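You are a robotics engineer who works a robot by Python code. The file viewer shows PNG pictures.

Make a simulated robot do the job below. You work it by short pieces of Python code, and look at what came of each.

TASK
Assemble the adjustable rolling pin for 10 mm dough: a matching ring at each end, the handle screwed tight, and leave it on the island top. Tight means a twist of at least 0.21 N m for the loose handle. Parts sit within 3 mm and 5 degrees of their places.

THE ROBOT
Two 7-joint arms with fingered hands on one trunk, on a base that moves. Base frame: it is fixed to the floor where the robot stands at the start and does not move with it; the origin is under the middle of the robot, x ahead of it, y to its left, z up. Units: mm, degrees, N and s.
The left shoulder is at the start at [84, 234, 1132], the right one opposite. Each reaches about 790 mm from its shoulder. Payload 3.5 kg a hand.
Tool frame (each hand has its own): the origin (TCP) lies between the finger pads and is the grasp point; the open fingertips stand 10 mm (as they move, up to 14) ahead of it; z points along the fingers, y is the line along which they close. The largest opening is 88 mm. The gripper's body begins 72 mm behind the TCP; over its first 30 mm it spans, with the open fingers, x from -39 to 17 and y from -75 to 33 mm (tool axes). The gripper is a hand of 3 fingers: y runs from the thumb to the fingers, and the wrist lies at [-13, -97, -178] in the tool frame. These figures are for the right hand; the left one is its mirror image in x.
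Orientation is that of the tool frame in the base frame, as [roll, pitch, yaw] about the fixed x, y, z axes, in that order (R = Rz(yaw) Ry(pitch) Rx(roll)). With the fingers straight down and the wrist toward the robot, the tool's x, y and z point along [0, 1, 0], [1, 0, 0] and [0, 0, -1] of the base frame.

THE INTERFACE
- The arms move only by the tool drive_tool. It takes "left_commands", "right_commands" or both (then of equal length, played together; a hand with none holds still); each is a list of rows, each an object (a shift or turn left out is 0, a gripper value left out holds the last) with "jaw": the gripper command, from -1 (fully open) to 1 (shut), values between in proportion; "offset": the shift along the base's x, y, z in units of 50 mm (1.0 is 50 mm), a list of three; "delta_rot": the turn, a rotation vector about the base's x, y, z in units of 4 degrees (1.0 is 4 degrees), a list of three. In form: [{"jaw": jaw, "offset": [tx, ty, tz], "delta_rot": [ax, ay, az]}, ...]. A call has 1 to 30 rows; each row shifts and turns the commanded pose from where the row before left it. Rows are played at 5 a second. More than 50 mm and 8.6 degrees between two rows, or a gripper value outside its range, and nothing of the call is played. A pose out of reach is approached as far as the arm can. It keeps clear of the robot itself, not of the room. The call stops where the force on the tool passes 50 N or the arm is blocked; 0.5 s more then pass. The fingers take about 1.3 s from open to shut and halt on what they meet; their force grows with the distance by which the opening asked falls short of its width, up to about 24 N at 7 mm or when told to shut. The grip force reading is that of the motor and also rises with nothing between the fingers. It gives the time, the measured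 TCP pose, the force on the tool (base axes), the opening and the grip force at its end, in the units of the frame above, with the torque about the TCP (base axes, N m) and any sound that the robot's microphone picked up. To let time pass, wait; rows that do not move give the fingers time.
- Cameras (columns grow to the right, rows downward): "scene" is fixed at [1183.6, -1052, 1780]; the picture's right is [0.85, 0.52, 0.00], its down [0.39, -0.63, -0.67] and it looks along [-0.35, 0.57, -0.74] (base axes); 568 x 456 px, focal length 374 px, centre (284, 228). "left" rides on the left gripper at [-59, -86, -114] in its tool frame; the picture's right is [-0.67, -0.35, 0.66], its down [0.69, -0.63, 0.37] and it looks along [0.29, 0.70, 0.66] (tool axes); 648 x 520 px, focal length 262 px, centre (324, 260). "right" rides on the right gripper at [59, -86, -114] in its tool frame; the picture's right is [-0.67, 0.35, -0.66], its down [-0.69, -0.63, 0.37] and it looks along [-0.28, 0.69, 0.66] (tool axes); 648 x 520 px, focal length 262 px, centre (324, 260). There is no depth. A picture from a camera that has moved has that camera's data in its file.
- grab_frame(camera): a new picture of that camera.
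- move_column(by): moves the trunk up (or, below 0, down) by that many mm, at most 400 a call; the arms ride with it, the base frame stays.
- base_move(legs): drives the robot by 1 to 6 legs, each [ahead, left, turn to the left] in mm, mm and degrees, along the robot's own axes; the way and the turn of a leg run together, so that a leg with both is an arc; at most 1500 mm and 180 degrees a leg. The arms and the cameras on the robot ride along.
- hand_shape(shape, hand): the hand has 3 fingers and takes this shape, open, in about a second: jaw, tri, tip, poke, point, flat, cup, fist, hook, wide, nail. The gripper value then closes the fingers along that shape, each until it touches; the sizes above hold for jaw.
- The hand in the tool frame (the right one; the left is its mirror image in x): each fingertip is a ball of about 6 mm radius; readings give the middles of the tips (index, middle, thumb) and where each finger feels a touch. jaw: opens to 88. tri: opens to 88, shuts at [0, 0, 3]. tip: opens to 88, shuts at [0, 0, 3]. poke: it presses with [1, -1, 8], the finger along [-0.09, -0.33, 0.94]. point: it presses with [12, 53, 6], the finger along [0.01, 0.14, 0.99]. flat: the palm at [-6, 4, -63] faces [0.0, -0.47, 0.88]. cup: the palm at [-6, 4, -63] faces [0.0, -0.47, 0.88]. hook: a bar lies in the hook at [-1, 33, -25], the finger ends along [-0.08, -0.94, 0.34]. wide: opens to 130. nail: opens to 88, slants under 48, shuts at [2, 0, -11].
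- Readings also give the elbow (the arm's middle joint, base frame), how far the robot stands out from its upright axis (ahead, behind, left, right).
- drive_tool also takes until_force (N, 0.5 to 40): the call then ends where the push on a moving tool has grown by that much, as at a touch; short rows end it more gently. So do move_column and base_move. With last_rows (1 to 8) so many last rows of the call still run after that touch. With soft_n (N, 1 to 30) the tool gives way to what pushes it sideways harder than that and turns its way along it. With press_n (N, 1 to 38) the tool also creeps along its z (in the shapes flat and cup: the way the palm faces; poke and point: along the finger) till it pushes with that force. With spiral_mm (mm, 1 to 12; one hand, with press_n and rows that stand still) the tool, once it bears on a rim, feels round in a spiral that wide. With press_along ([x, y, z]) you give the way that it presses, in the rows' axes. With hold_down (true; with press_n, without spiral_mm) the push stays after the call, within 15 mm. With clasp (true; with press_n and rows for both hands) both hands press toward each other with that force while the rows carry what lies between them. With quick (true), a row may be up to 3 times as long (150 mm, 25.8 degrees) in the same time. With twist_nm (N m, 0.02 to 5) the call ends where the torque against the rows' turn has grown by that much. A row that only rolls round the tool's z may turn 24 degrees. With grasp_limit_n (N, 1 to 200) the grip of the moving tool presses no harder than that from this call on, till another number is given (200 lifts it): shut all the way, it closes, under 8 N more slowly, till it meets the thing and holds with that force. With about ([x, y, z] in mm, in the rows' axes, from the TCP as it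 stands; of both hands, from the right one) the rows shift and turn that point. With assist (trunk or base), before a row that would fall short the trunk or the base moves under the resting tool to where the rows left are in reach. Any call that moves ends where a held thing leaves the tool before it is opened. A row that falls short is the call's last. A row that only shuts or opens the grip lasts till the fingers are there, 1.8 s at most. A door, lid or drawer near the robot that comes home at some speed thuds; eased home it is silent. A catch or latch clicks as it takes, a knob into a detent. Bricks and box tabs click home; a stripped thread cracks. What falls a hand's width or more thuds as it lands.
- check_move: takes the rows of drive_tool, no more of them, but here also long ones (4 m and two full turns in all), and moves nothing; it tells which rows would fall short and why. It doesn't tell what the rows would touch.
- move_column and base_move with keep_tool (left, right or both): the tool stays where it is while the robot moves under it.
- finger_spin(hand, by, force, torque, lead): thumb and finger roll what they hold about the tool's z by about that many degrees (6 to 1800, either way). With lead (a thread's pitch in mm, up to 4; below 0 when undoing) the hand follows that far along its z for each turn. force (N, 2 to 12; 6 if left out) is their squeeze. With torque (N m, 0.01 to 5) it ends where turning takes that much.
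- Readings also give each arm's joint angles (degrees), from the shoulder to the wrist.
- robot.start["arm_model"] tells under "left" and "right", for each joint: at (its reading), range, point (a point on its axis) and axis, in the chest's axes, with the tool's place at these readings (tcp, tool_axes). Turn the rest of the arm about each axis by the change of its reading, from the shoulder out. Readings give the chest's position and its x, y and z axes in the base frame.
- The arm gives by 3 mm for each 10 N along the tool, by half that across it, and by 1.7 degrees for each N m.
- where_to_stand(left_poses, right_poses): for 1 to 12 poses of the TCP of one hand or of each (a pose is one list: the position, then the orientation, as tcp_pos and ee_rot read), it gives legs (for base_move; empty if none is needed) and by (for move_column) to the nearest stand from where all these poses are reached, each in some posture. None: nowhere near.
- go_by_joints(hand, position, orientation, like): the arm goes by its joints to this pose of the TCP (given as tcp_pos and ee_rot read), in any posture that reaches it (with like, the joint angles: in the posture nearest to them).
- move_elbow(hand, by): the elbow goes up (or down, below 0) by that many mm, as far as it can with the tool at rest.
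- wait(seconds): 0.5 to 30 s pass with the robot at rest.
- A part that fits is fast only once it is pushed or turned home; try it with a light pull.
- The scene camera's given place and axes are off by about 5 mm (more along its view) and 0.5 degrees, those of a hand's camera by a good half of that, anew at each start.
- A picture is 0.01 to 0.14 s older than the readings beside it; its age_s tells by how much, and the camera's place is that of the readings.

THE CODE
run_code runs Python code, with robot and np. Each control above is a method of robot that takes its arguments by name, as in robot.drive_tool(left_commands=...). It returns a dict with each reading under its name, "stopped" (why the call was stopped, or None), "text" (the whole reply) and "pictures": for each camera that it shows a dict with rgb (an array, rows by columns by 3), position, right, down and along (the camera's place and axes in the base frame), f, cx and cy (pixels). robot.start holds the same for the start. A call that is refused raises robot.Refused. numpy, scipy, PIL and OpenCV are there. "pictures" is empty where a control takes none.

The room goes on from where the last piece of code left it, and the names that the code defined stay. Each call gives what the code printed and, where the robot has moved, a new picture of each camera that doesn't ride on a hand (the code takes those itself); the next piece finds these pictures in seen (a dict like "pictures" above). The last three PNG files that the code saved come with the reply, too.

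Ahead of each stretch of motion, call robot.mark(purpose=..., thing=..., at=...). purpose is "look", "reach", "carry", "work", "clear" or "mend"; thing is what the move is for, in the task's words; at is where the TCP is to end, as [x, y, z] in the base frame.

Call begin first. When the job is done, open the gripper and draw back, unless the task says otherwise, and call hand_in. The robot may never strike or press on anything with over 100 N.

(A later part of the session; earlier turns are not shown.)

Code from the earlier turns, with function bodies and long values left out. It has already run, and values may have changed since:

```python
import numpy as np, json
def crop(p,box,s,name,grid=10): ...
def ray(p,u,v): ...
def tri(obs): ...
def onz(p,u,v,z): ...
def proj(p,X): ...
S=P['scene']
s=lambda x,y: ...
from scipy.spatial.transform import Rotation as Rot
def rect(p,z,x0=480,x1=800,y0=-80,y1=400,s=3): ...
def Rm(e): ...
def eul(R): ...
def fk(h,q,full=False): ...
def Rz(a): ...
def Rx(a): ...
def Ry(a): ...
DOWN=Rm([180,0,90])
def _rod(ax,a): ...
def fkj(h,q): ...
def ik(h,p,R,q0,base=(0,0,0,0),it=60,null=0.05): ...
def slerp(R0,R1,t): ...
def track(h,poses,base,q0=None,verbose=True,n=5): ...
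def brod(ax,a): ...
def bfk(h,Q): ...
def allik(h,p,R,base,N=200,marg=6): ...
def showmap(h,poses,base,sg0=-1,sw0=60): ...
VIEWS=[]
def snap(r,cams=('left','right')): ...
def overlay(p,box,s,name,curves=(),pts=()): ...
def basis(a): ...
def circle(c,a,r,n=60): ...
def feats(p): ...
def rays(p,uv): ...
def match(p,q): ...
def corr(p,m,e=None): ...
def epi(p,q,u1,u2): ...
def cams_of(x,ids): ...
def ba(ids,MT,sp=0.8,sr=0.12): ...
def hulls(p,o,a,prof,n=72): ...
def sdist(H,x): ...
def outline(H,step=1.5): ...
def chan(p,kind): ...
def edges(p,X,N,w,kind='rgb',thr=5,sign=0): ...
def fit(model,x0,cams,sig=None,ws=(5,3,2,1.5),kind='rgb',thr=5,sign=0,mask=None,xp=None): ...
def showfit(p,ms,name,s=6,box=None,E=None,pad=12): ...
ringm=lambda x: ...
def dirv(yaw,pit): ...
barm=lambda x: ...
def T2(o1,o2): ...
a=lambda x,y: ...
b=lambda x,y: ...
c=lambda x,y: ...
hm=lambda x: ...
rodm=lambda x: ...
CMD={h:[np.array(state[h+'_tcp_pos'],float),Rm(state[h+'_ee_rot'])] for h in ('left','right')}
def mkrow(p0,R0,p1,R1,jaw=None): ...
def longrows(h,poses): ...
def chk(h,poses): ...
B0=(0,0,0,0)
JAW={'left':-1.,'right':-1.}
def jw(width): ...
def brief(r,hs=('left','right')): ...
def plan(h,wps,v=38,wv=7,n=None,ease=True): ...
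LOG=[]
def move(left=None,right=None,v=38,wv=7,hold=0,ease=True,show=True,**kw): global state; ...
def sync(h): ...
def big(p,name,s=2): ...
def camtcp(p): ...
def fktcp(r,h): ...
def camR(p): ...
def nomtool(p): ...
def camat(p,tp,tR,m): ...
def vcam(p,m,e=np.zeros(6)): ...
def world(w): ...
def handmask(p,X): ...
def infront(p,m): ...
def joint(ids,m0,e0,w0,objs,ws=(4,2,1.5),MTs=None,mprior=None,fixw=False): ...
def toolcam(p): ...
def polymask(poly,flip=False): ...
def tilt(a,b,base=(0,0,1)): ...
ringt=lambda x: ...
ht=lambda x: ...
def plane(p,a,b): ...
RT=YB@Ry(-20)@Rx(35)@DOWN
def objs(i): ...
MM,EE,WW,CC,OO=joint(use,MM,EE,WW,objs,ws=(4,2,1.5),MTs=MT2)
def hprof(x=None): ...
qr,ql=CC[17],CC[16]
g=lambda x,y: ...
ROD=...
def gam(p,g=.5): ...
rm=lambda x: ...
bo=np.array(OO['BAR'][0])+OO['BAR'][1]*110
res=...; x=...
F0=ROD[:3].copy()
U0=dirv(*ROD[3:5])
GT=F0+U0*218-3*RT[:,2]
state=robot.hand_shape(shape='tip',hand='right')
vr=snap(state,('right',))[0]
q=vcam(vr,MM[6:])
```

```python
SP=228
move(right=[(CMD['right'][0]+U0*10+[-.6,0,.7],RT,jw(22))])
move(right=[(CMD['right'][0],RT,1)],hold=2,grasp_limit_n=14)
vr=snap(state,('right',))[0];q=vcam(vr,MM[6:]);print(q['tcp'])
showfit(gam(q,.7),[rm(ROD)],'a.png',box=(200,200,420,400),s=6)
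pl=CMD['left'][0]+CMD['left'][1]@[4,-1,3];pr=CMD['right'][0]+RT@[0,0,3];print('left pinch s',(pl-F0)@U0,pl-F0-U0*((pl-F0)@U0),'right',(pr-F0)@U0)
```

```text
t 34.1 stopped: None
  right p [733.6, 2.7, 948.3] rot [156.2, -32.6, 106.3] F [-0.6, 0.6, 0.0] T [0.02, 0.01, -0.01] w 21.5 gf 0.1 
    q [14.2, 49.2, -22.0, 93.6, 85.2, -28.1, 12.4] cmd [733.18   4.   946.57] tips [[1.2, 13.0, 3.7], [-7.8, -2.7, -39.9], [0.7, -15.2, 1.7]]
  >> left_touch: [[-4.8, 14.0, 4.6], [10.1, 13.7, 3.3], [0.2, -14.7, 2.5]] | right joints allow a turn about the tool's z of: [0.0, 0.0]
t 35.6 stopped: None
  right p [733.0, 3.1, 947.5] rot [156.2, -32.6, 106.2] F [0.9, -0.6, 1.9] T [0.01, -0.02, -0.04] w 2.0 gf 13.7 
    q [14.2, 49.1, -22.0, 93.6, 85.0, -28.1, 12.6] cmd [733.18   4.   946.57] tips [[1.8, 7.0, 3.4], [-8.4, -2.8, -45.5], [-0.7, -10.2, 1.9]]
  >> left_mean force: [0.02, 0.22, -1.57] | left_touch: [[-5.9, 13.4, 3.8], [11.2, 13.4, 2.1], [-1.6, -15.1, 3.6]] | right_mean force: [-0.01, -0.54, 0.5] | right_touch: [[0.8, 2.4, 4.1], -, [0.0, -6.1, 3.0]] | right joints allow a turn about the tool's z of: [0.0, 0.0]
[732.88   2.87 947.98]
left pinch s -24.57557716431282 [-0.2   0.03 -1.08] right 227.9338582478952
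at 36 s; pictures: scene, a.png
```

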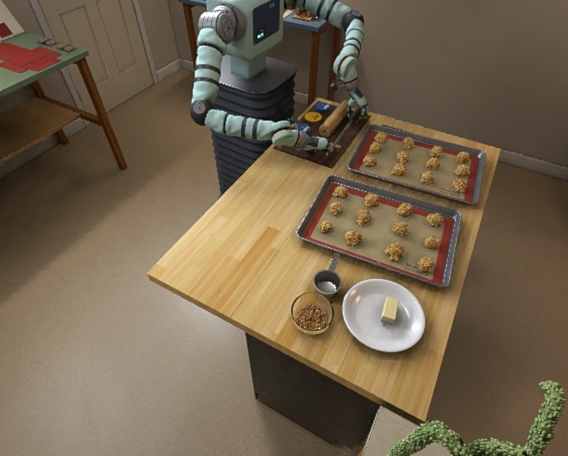

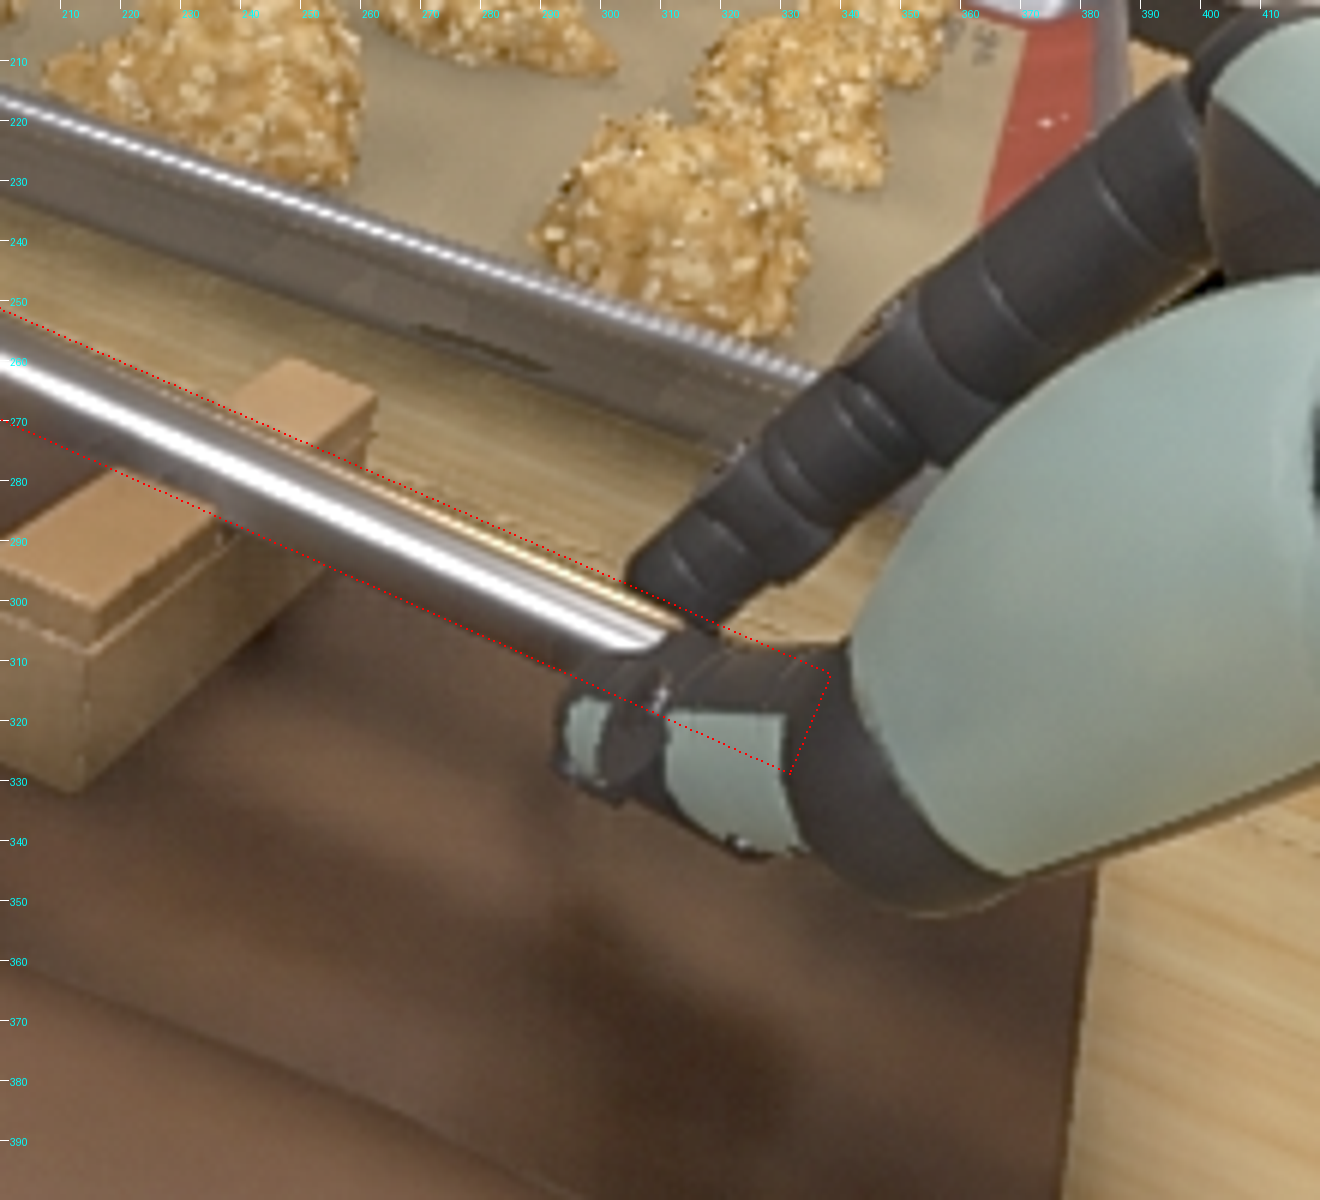

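```python
W=np.array([726,323.]);ZB=923.2
lpl=np.array([3.,-1,3]);lpr=np.array([.4,-1.8,3.2])
pl0=CMD['left'][0]+CMD['left'][1]@lpl;pr0=CMD['right'][0]+CMD['right'][1]@lpr
u0=pr0-pl0;D=np.linalg.norm(u0);u0/=D;print(pl0,pr0,D,u0)
def raise_path(N,phi=8,piv=30,zend=1003):
    t=np.arange(1,N+1)/N;sm=lambda x:(lambda c:c*c*(3-2*c))(np.clip(x,0,1))
    ax=np.cross(u0,[0,0,1]);ang=np.degrees(np.arccos(u0[2]));ax/=np.linalg.norm(ax);Ls=[];Rs=[]
    Qf=Rot.from_rotvec(ax*np.radians(ang)).as_matrix()
    Lf=Qf@CMD['left'][1];xx=Lf[:,0];fix=Rot.from_rotvec(np.cross(xx,[0,0,-1])).as_matrix()
    for k in t:
        a=np.interp(k,np.linspace(0,1,101),np.cumsum(np.r_[0,np.minimum(1,np.minimum(np.linspace(0,1,100),1-np.linspace(0,1,100))*4)]));a/=np.minimum(1,np.minimum(np.linspace(0,1,100),1-np.linspace(0,1,100))*4).sum()
        Q=Rz(phi*a)@Rot.from_rotvec(ax*np.radians(ang*a)).as_matrix()
        p=np.r_[pl0[:2]+(W-pl0[:2])*sm(a*1.1),pl0[2]+(zend+6-pl0[2])*sm(k*2.4)-6*sm((k-.7)/.3)]
        RLk=Q@slerp(CMD['left'][1],Qf.T@fix@Lf,a)
        RRk=Q@CMD['right'][1]@Ry(piv*a)
        Ls.append((p-RLk@lpl,RLk));Rs.append((p+Q@u0*D-RRk@lpr,RRk))
    return Ls,Rs
for piv in (30,-30):
    Ls,Rs=raise_path(28,piv=piv);print(piv,Rs[-1][0],Rs[-1][1][:,2],Rs[-1][1][:,1],Ls[-1][0],Ls[-1][1][:,2])
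Ls,Rs=raise_path(28,piv=35)
print(robot.check_move(left_commands=longrows('left',Ls),right_commands=longrows('right',Rs))['text'])
print(max(np.linalg.norm(x['offset']) for x in longrows('right',Rs)),max(np.linalg.norm(x['delta_rot']) for x in longrows('left',Ls)))
for (p,R),(p2,R2) in list(zip(Ls,Rs))[::3]:
    u=(p2+R2@lpr-p-R@lpl)/D;print(p.round(),p2.round(),'butt low',(p+R@lpl-65*u)[1:].round()-[0,15*np.sqrt(1-u[2]**2)])
```

```text
[718.12 256.64 952.41] [732.21   6.11 943.7 ] 251.07185329739008 [ 0.06 -1.   -0.03]
30 [ 726.98  324.88 1257.1 ] [ 0.23 -0.39 -0.89] [ 0.86  0.52 -0.  ] [ 726.85  326.05 1006.  ] [ 0.05 -1.    0.  ]
-30 [ 725.89  326.65 1254.63] [ 0.52 -0.85 -0.05] [ 0.86  0.52 -0.  ] [ 726.85  326.05 1006.  ] [ 0.05 -1.    0.  ]
every row is in reach
left fingertips at the last pose, as now bent (base frame): [[745.0, 323.0, 1011.0], [745.0, 324.0, 994.0], [709.0, 323.0, 1006.0]]
right fingertips at the last pose, as now bent (base frame): [[733.0, 327.0, 1253.0], [720.0, 331.0, 1302.0], [719.0, 319.0, 1255.0]]
0.539622559734925 1.0872894125681514
[720. 254. 956.] [733.   4. 949.] butt low [322.   941.01]
[720. 255. 971.] [735.   5. 983.] butt low [322.   950.02]
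[720. 260. 993.] [ 739.   17. 1049.] butt low [325.   959.39]
[ 722.  273. 1010.] [ 744.   49. 1121.] butt low [332.   963.55]
[ 723.  289. 1013.] [ 746.   97. 1172.] butt low [339.   956.44]
[ 725.  306. 1013.] [ 746.  155. 1213.] butt low [344.   947.94]
[ 726.  319. 1013.] [ 743.  217. 1242.] butt low [343.   943.93]
[ 727.  325. 1011.] [ 736.  277. 1258.] butt low [335.   941.15]
[ 727.  326. 1008.] [ 729.  313. 1259.] butt low [326.   939.32]
[ 727.  326. 1006.] [ 727.  325. 1257.] butt low [323. 938.]
at 36 s; pictures: scene
```

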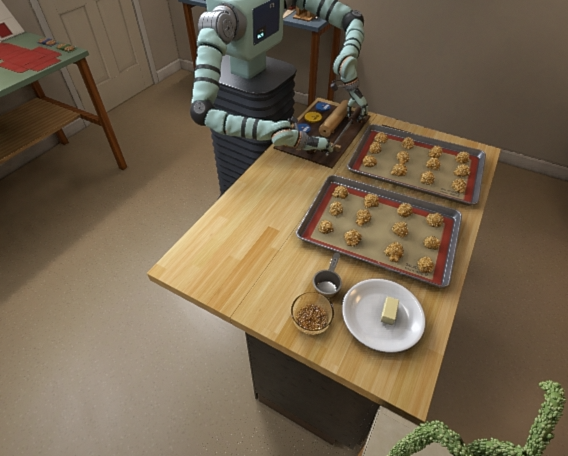

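```python
def play(left=None,right=None,hold=0,show=True,**kw):
    global state
    W_={h:w for h,w in (('left',left),('right',right)) if w}
    r=robot.drive_tool(**{h+'_commands':longrows(h,w)+[{'jaw':JAW[h]}]*hold for h,w in W_.items()},**kw);state=r;LOG.append(r)
    for h,w in W_.items():
        if r['stopped'] or 'press_n' in kw: sync(h)
        else: CMD[h]=[np.array(w[-1][0],float),w[-1][1]]
    if show: brief(r,tuple(W_))
    return r
robot.mark(purpose='carry',thing='rod with the fixed handle, stood upright',at=[727,326,991])
play(Ls,Rs,hold=2)
vl,vr=snap(state);big(gam(vl,.8),'a.png');big(gam(vr,.8),'b.png')
```

```text
t 37.3 stopped: stopped in row 7 (right hand): the held thing left the tool; the commanded pose is now the measured one
  left p [721.9, 254.3, 977.2] rot [-171.6, 7.2, 93.1] F [0.0, 0.7, -2.1] T [0.0, 0.0, -0.01] w 19.5 gf 23.6 
    q [71.8, 29.3, -74.6, 90.3, 72.0, -86.1, 110.6] cmd [721.9 254.3 977.2] tips [[-9.7, 15.0, 4.1], [8.8, 17.9, 3.5], [1.8, -18.1, 2.6]]
  right p [736.3, 6.8, 1002.7] rot [157.4, -27.7, 107.0] F [-0.7, -0.4, 0.0] T [0.0, -0.03, -0.02] w 0.0 gf 8.8 
    q [17.6, 54.2, -20.6, 101.8, 75.3, -36.6, 29.9] cmd [ 736.3    6.8 1002.7] tips [[2.4, 3.0, 2.9], [-8.5, -3.1, -39.3], [-1.5, -5.1, 2.4]]
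  >> left_touch: [[-8.7, 12.9, 3.6], [10.6, 15.0, 1.1], [0.3, -15.0, 1.9]] | left joints allow a turn about the tool's z of: [120.0, -90.0] | right joints allow a turn about the tool's z of: [100.0, 0.0] | stopped in row 7 (right hand): the held thing left the tool; the commanded pose is now the measured one
at 37 s; pictures: scene, a.png, b.png
```

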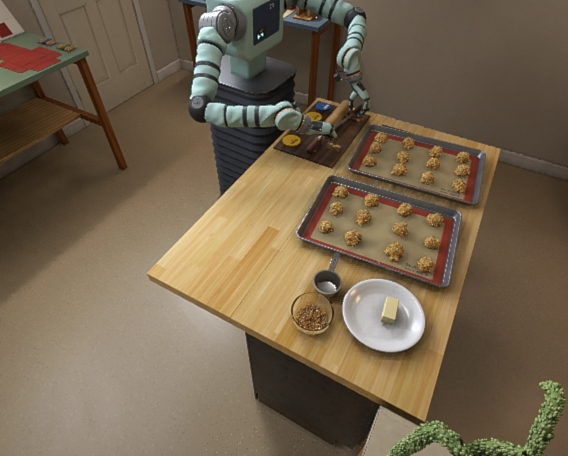

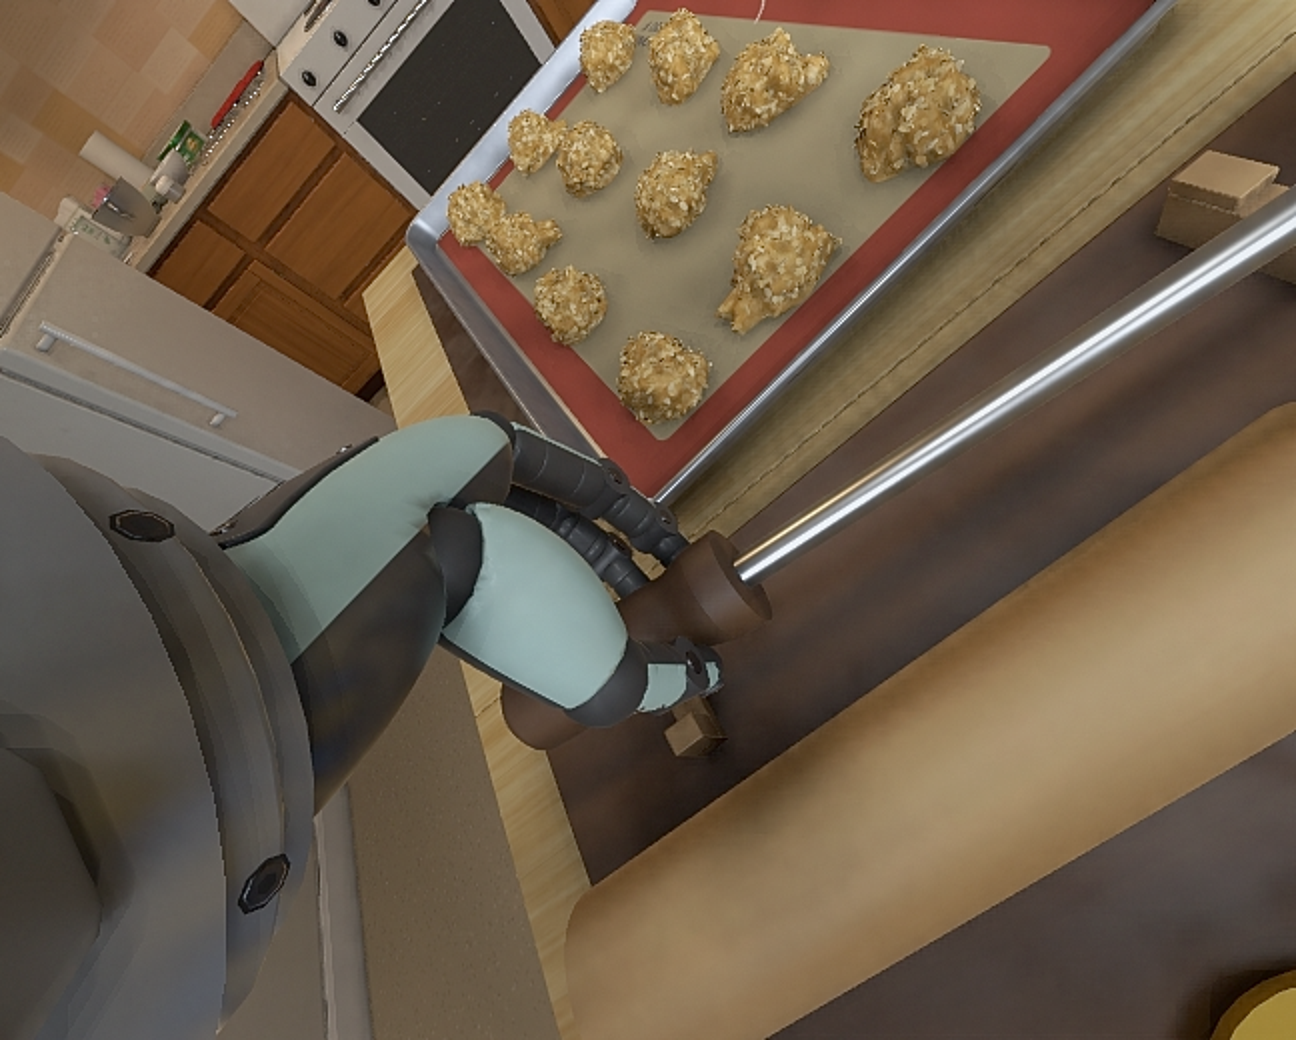

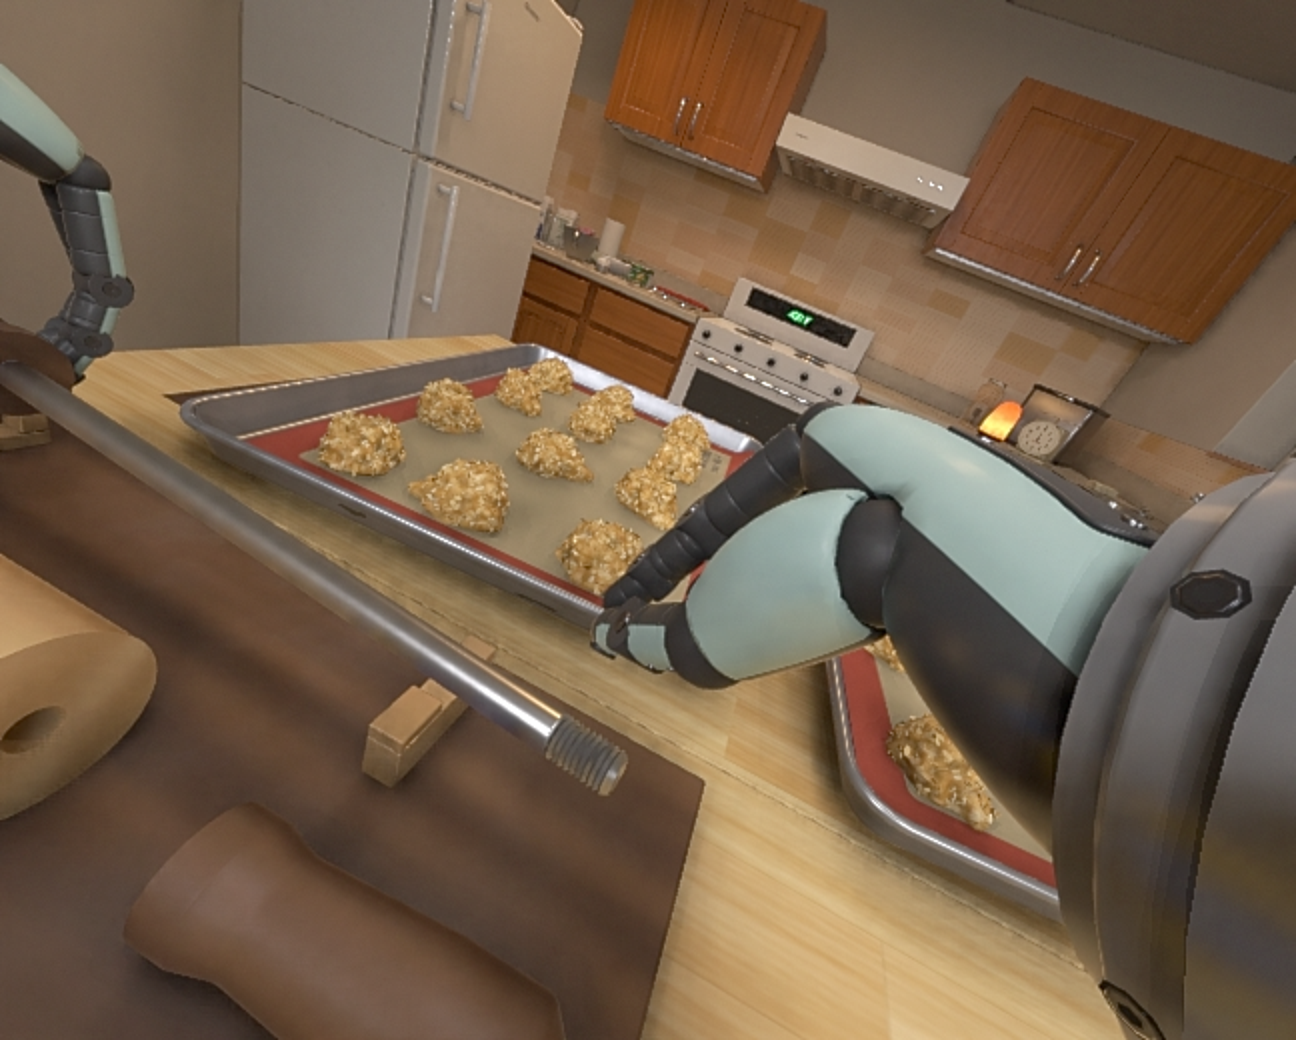

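```python
ql,qr=vcam(vl,MM[:6]),vcam(vr,MM[6:])
n1,d1=plane(ql,(371,286),(640,108));n2,d2=plane(qr,(8,187),(277,368))
A_=[np.linalg.solve(np.array([n1,n2,[0,1,0]]),[d1,d2,y]) for y in (230,55,0)];print(A_)
u=A_[2]-A_[0];u/=np.linalg.norm(u)
rodc=lambda x:(x[:3],dirv(x[3],x[4]),[(8,5),(222,5)])
ROD,res,E=fit(rodc,[*A_[0],np.degrees(np.arctan2(u[0],-u[1])),np.degrees(np.arcsin(u[2]))],[ql,qr],sig=[3,.3,3,2,2],kind='log',thr=1.,ws=(2.5,1.5,1));print(ROD,res,ROD[:3]+dirv(*ROD[3:5])*178,ROD[:3]+dirv(*ROD[3:5])*245)
rm=lambda x:(x[:3],dirv(x[3],x[4]),[(0,5),(245,5)])
showfit(gam(qr),[rm(ROD)],'a.png',s=5);showfit(gam(ql),[rm(ROD)],'b.png',s=4)
print('rod dir in left tool',ql['R'].T@dirv(*ROD[3:5]))
crop(seen['scene'],(300,80,390,170),10,'c.png')
```

```text
[array([720.25, 230.  , 975.07]), array([708.69,  55.  , 980.7 ]), array([705.06,   0.  , 982.46])]
[720.51 229.89 974.33  -5.89   4.68] [0.41, 0.15] [702.31  53.42 988.86] [695.46 -13.   994.34]
rod dir in left tool [-0.99 -0.15  0.07]
at 37 s; pictures: a.png, b.png, c.png
```

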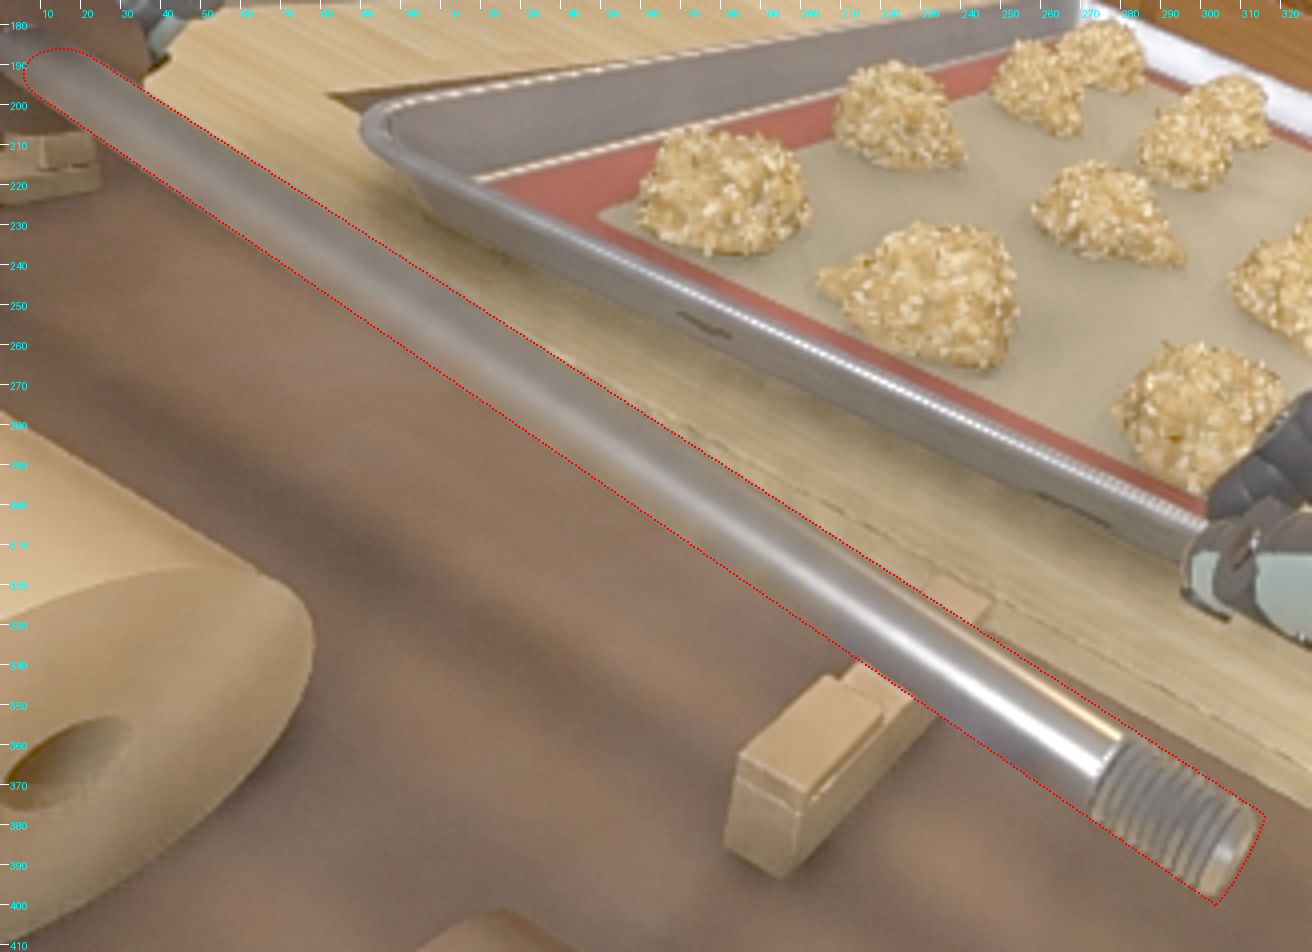

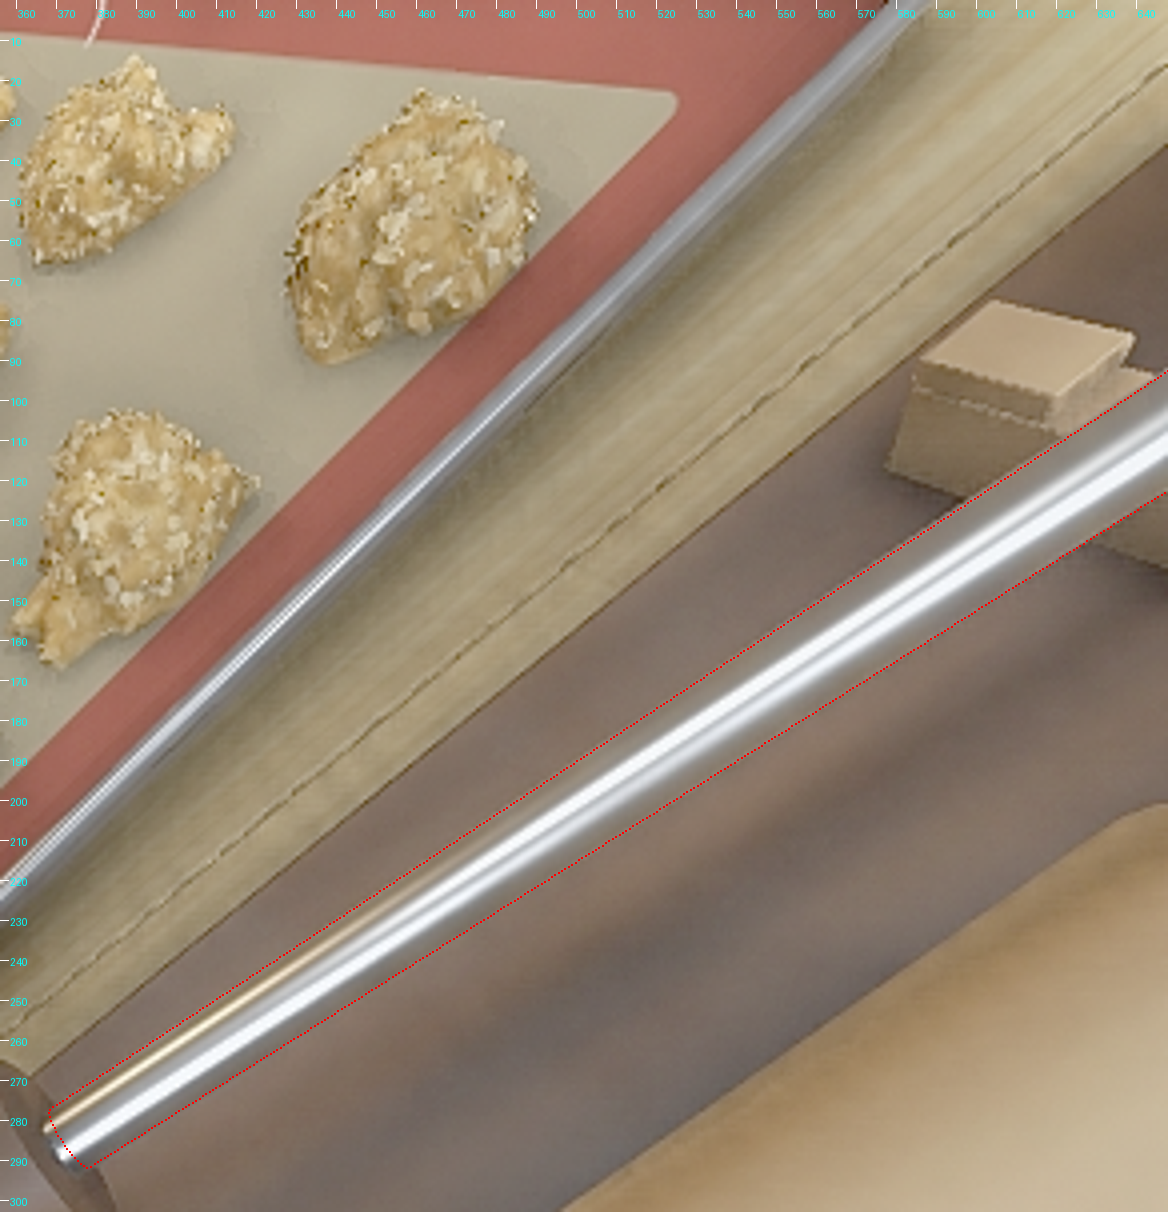

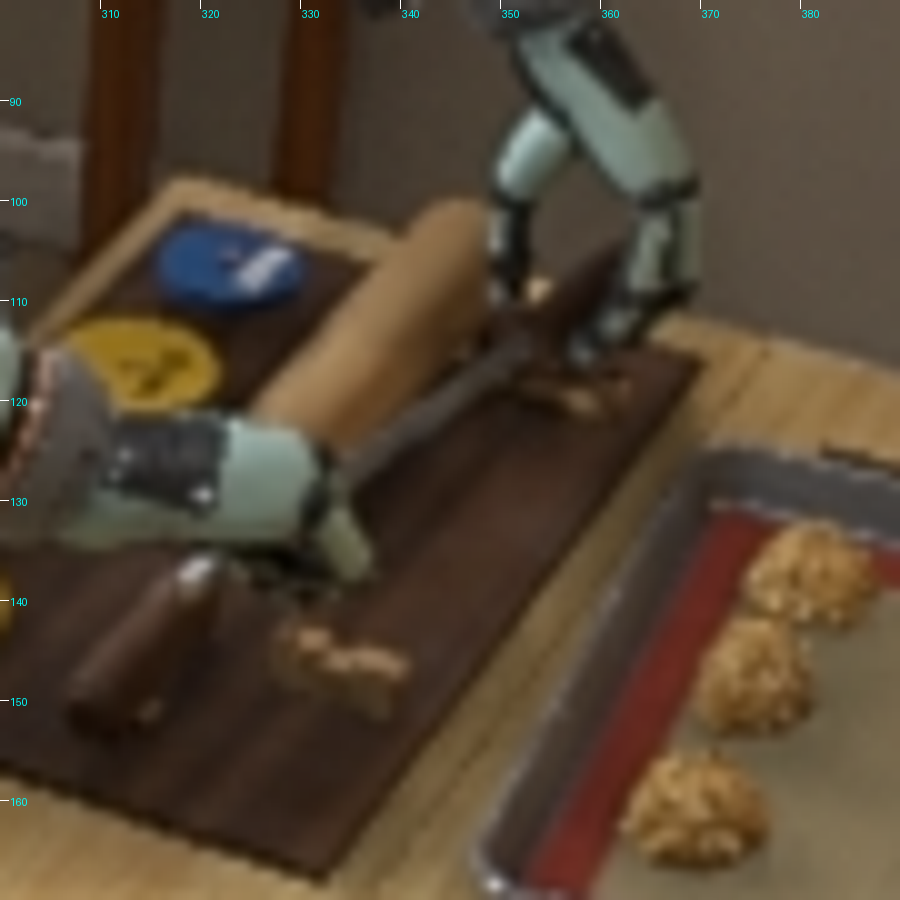

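```python
Y1=np.array(OO['Y1'][0]);Y2=np.array(OO['Y2'][0])
def simcam(h,p,R): return camat(VIEWS[0 if h=='left' else 1],np.array(p,float),R,MM[:6] if h=='left' else MM[6:])
for yaw in (10,30,45,60):
    R=Rz(yaw)@Rx(20)@DOWN
    for hgt in (50,90):
        q=simcam('right',Y1+[0,0,hgt],R);print(yaw,hgt,proj(q,[[*W,z] for z in (923,1013,1150,1258)]).round().tolist())
showmap('right',[(f'Y1 {y}',Y1,Rz(y)@Rx(20)@DOWN) for y in (30,45,60)]+[(f'top {y}',(*W,1275),Rz(y)@Rx(20)@DOWN) for y in (0,20,45)]+[(f'bot {y}',(*W,1030),Rz(y)@Rx(27)@DOWN) for y in (0,20,45)],B0)
ul=ql['R'].T@dirv(*ROD[3:5]);fl=ql['R'].T@(ROD[:3]+dirv(*ROD[3:5])*-2.5-ql['tcp']);print(ul,fl)
```

```text
10 50 [[159.0, 84.0], [154.0, -12.0], [138.0, -303.0], [98.0, -1002.0]]
10 90 [[161.0, 116.0], [157.0, 36.0], [144.0, -187.0], [119.0, -633.0]]
30 50 [[257.0, 108.0], [272.0, 35.0], [312.0, -154.0], [379.0, -477.0]]
30 90 [[252.0, 133.0], [265.0, 71.0], [297.0, -84.0], [347.0, -325.0]]
45 50 [[315.0, 130.0], [340.0, 68.0], [399.0, -85.0], [492.0, -321.0]]
45 90 [[307.0, 152.0], [328.0, 98.0], [378.0, -29.0], [450.0, -213.0]]
60 50 [[366.0, 156.0], [398.0, 102.0], [474.0, -30.0], [588.0, -224.0]]
60 90 [[355.0, 175.0], [382.0, 128.0], [447.0, 17.0], [537.0, -137.0]]
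Y1 30        |##..######.....##.. |##########.######.. [ -0.  50.  -8. 115.  92. -74.  18.] sw59
Y1 45        |.#..#############.. |.#######.######.#.. [  5.  48.  -8. 109. 105. -86.   5.] sw56
Y1 60        |....#############.. |..####.########.... [ 12.  50. -14. 102. 116. -93.  -6.] sw59
top 0        |..##.....########## |..################# [  85.   20.  -37.   89.   90. -120.  114.] sw59
top 20       |.###...###########. |.################.. [  85.   25.  -38.   85.   96. -104.   86.] sw60
top 45       |##...##........#### |###############..## [ 87.  25. -39.  72. 113. -96.  51.] sw61
bot 0        |..........########. |.################.. [ 58.  23. -55.  94.  54. -80. 105.] sw60
bot 20       |......############. |##################. [ 57.  23. -49.  88.  68. -69.  71.] sw57
bot 45       |....###......###### |####.##########.### [ 62.  22. -49.  72.  98. -68.  30.] sw59
[-0.99 -0.15  0.07] [-21.72  -0.99   6.74]
at 37 s; pictures: none, as the robot has not moved
```

```python
CMD['left']=[ql['tcp'].copy(),ql['R'].copy()];CMD['right']=[qr['tcp'].copy(),qr['R'].copy()]
RY1=Rz(45)@Rx(20)@DOWN
robot.mark(purpose='mend',thing='right hand clear of the rod, over the first 10 mm ring',at=(Y1+[0,0,70]).tolist())
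move(right=[(CMD['right'][0]+[0,-55,22],CMD['right'][1],jw(20)),((Y1+[40,-60,95]),slerp(CMD['right'][1],RY1,.6),jw(60)),(Y1+[0,0,70],RY1,-1)],v=30,show=False)
state=robot.hand_shape(shape='jaw',hand='right');brief(state)
vl=snap(state,('left',))[0];ql2=vcam(vl,MM[:6])
showfit(gam(ql2),[rm(ROD)],'a.png',s=3)
```

```text
t 41.1 stopped: None
  left p [721.6, 256.5, 978.0] rot [-171.6, 7.3, 93.0] F [0.3, -0.2, -2.5] T [0.09, -0.02, 0.06] w 18.3 gf 23.7 
    q [71.7, 29.3, -74.6, 90.3, 72.0, -86.1, 110.6] cmd [721.53 254.81 977.84] tips [[-5.2, 17.3, 4.2], [7.9, 14.1, 2.1], [-6.0, -18.7, 3.1]]
  right p [571.2, 4.7, 1006.5] rot [-180.0, -20.4, 134.8] F [-0.4, 0.4, -0.5] T [-0.01, -0.01, -0.01] w 84.7 gf 0.2 
    q [14.4, 74.5, -23.1, 117.4, 115.8, -63.4, 6.2] cmd [ 572.86    2.21 1004.97] tips [[5.1, 46.1, 2.8], [-10.3, 44.6, 4.8], [0.4, -50.2, 1.1]]
  >> left_touch: [[-5.6, 14.1, 4.0], [6.6, 12.3, 2.3], [-5.3, -16.3, 3.0]]
at 41 s; pictures: scene, a.png
```

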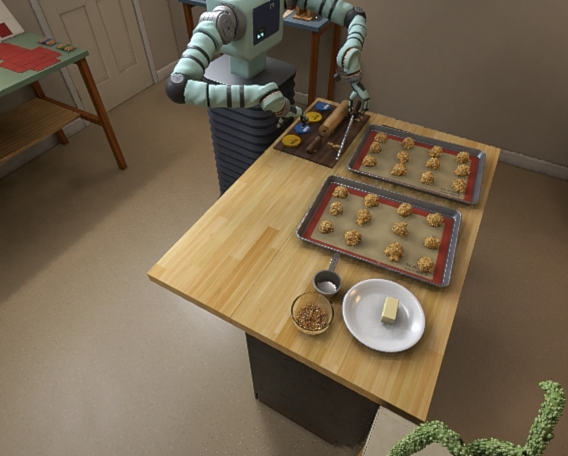

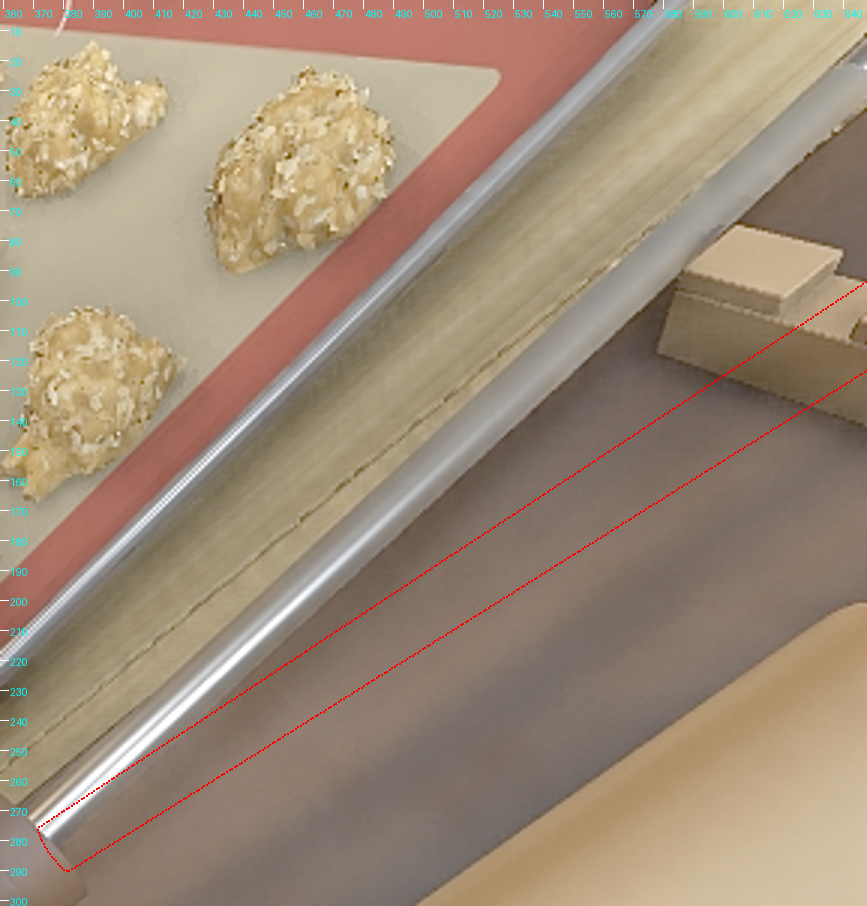

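```python
vr=snap(state,('right',))[0];qr=vcam(vr,MM[6:]);ql=ql2
big(gam(vr,.7),'a.png');big(gam(vl,.7),'b.png');crop(seen['scene'],(300,80,390,180),10,'c.png')
for r_ in LOG[-1:]: brief(r_,('left',))
```

```text
t 40.0 stopped: None
  left p [721.6, 254.6, 977.5] rot [-171.6, 7.4, 92.9] F [1.6, 0.7, -2.0] T [0.05, 0.02, 0.02] w 18.3 gf 23.5 
    q [71.8, 29.3, -74.6, 90.3, 72.0, -86.1, 110.6] cmd [721.53 254.81 977.84] tips [[-4.9, 15.1, 4.2], [8.8, 14.0, 1.5], [-4.9, -19.9, 2.5]]
  >> left_touch: [[-5.4, 13.0, 3.0], [9.1, 11.0, 2.3], [-5.4, -17.7, 2.7]] | right joints allow a turn about the tool's z of: [110.0, -70.0]
at 41 s; pictures: a.png, b.png, c.png
```

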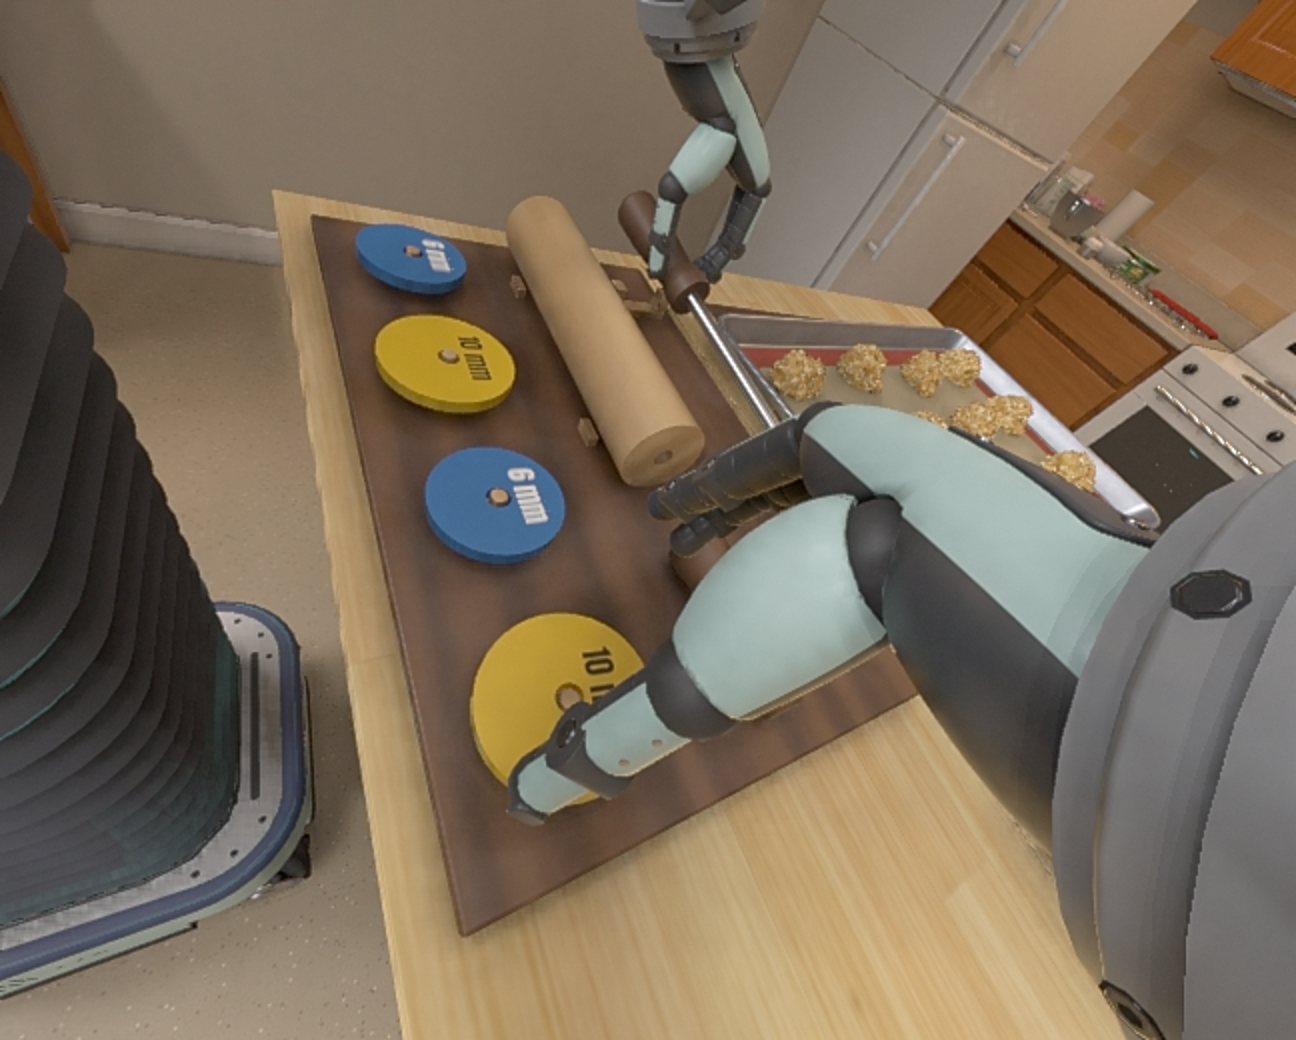

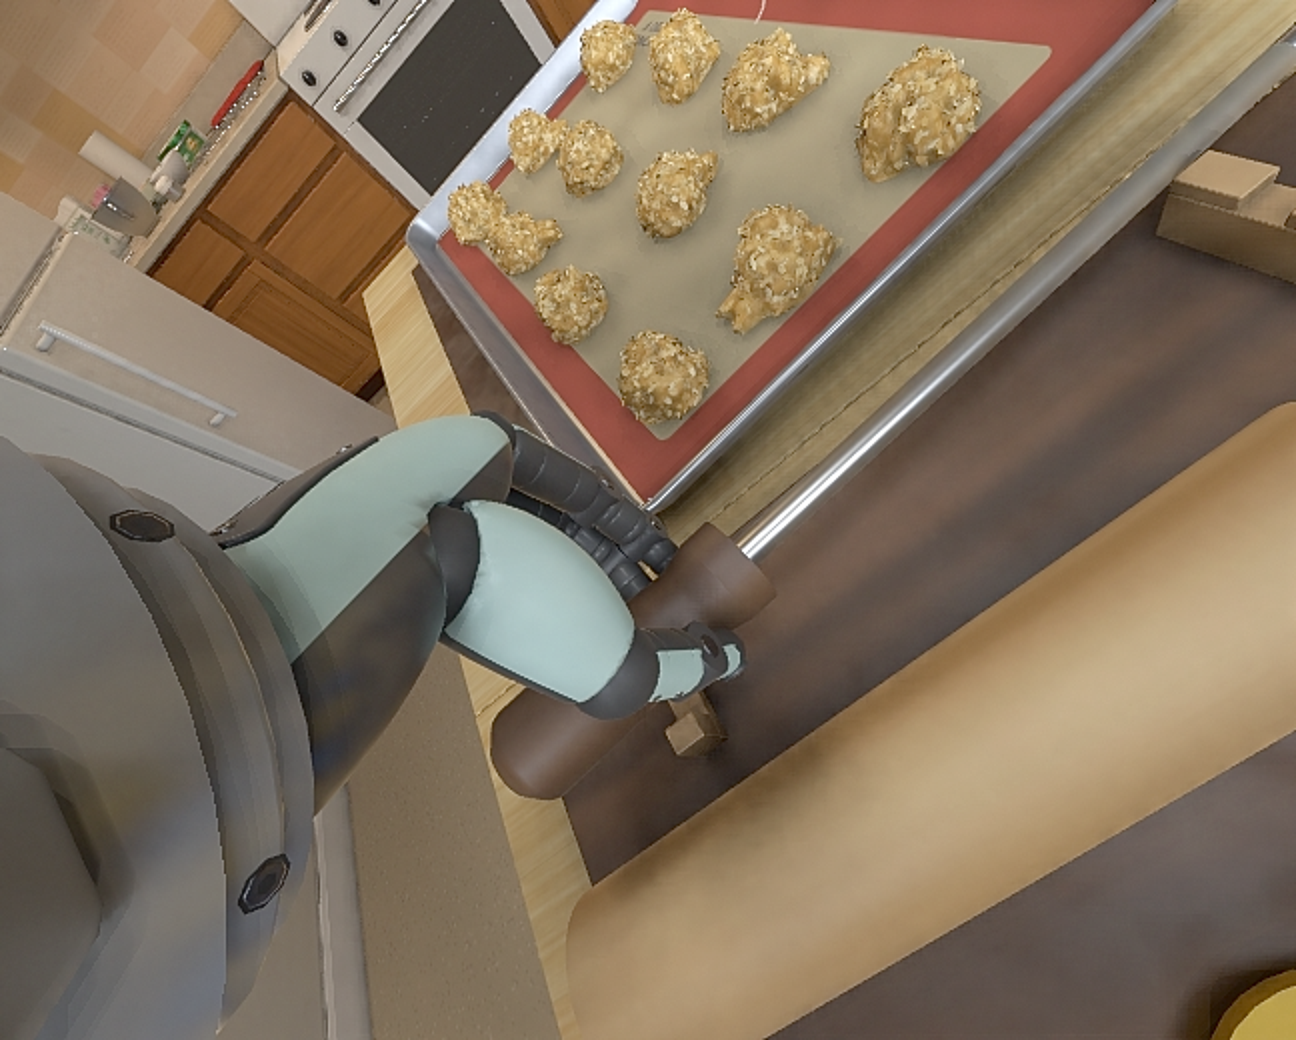

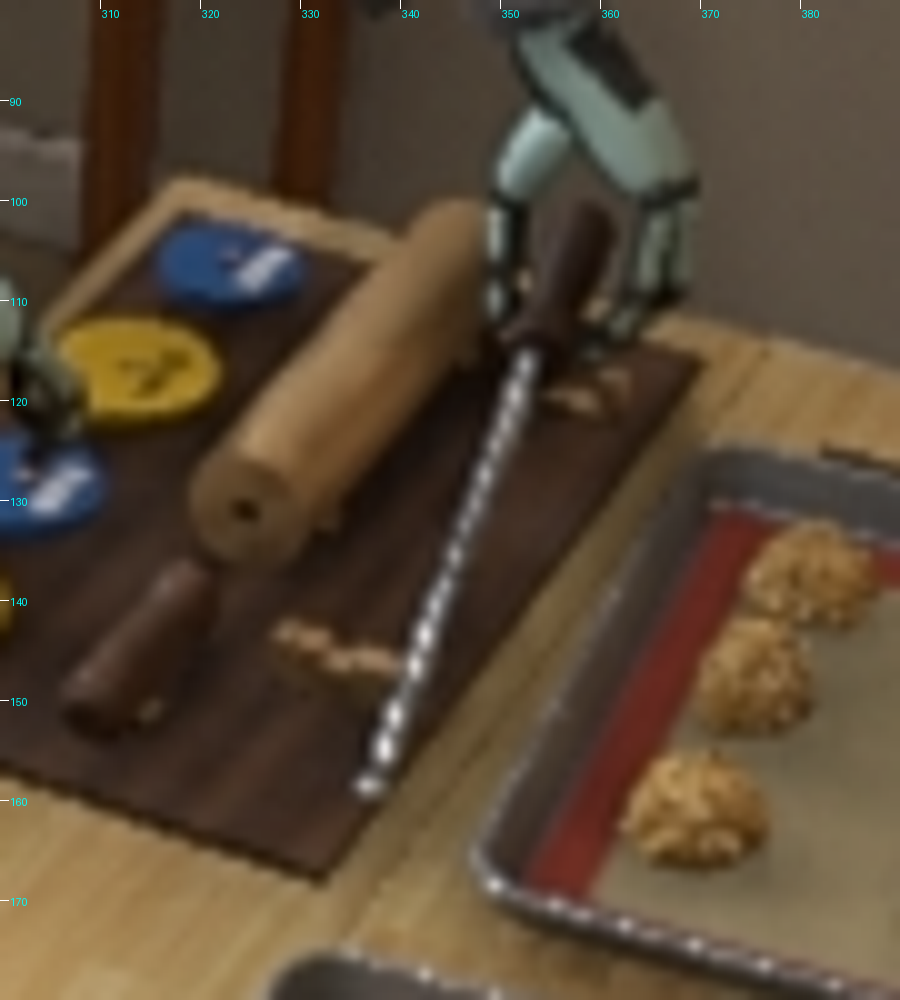

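```python
n1,d1=plane(ql,(372,274),(640,26));n2,d2=plane(qr,(347,150),(385,209))
A_=[np.linalg.solve(np.array([n1,n2,[0,1,0]]),[d1,d2,y]) for y in (230,55,0)];print(A_)
u=A_[2]-A_[0];u/=np.linalg.norm(u)
RODs=lambda x:(x[:3],dirv(x[3],x[4]),[(8,5),(160,5)])
ROD,res,E=fit(RODs,[*A_[0],np.degrees(np.arctan2(u[0],-u[1])),np.degrees(np.arcsin(u[2]))],[ql,qr],sig=[3,.3,3,2,2],kind='log',thr=1.,ws=(2.5,1.5,1),mask=handmask);print(ROD,res,ROD[:3]+dirv(*ROD[3:5])*178,ROD[:3]+dirv(*ROD[3:5])*241)
showfit(gam(qr),[rm(ROD)],'a.png',s=8,box=(290,60,420,230))
print(proj(S,ROD[:3]+dirv(*ROD[3:5])*241),proj(S,[735,-11,943]))
state=robot.wait(seconds=1);brief(state,('left',))
vl=snap(state,('left',))[0];showfit(gam(vcam(vl,MM[:6])),[rm(ROD)],'b.png',s=3)
```

```text
[array([729.  , 230.  , 970.63]), array([763.96,  55.  , 945.1 ]), array([774.95,   0.  , 937.08])]
[723.81 229.88 977.09  11.43  -8.2 ] [0.25, 0.19] [758.73  57.2  951.71] [771.09  -3.92 942.73]
[[337.48 155.05]] [[327.76 152.85]]
t 42.1 stopped: None
  left p [721.5, 256.4, 978.0] rot [-171.6, 7.3, 92.9] F [0.5, -0.6, -2.6] T [0.05, 0.01, -0.04] w 18.5 gf 23.8 
    q [71.7, 29.3, -74.6, 90.3, 72.0, -86.0, 110.5] cmd [721.53 254.81 977.84] tips [[-6.8, 14.7, 4.5], [7.0, 16.9, 3.1], [1.3, -20.1, 2.1]]
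  >> left_mean force: [0.23, 0.17, -1.92] | left_touch: [[-6.8, 12.2, 4.2], [7.3, 12.4, 2.3], [0.4, -15.9, 2.7]] | right_mean force: [-0.18, 0.16, 0.01]
at 42 s; pictures: scene, a.png, b.png
```

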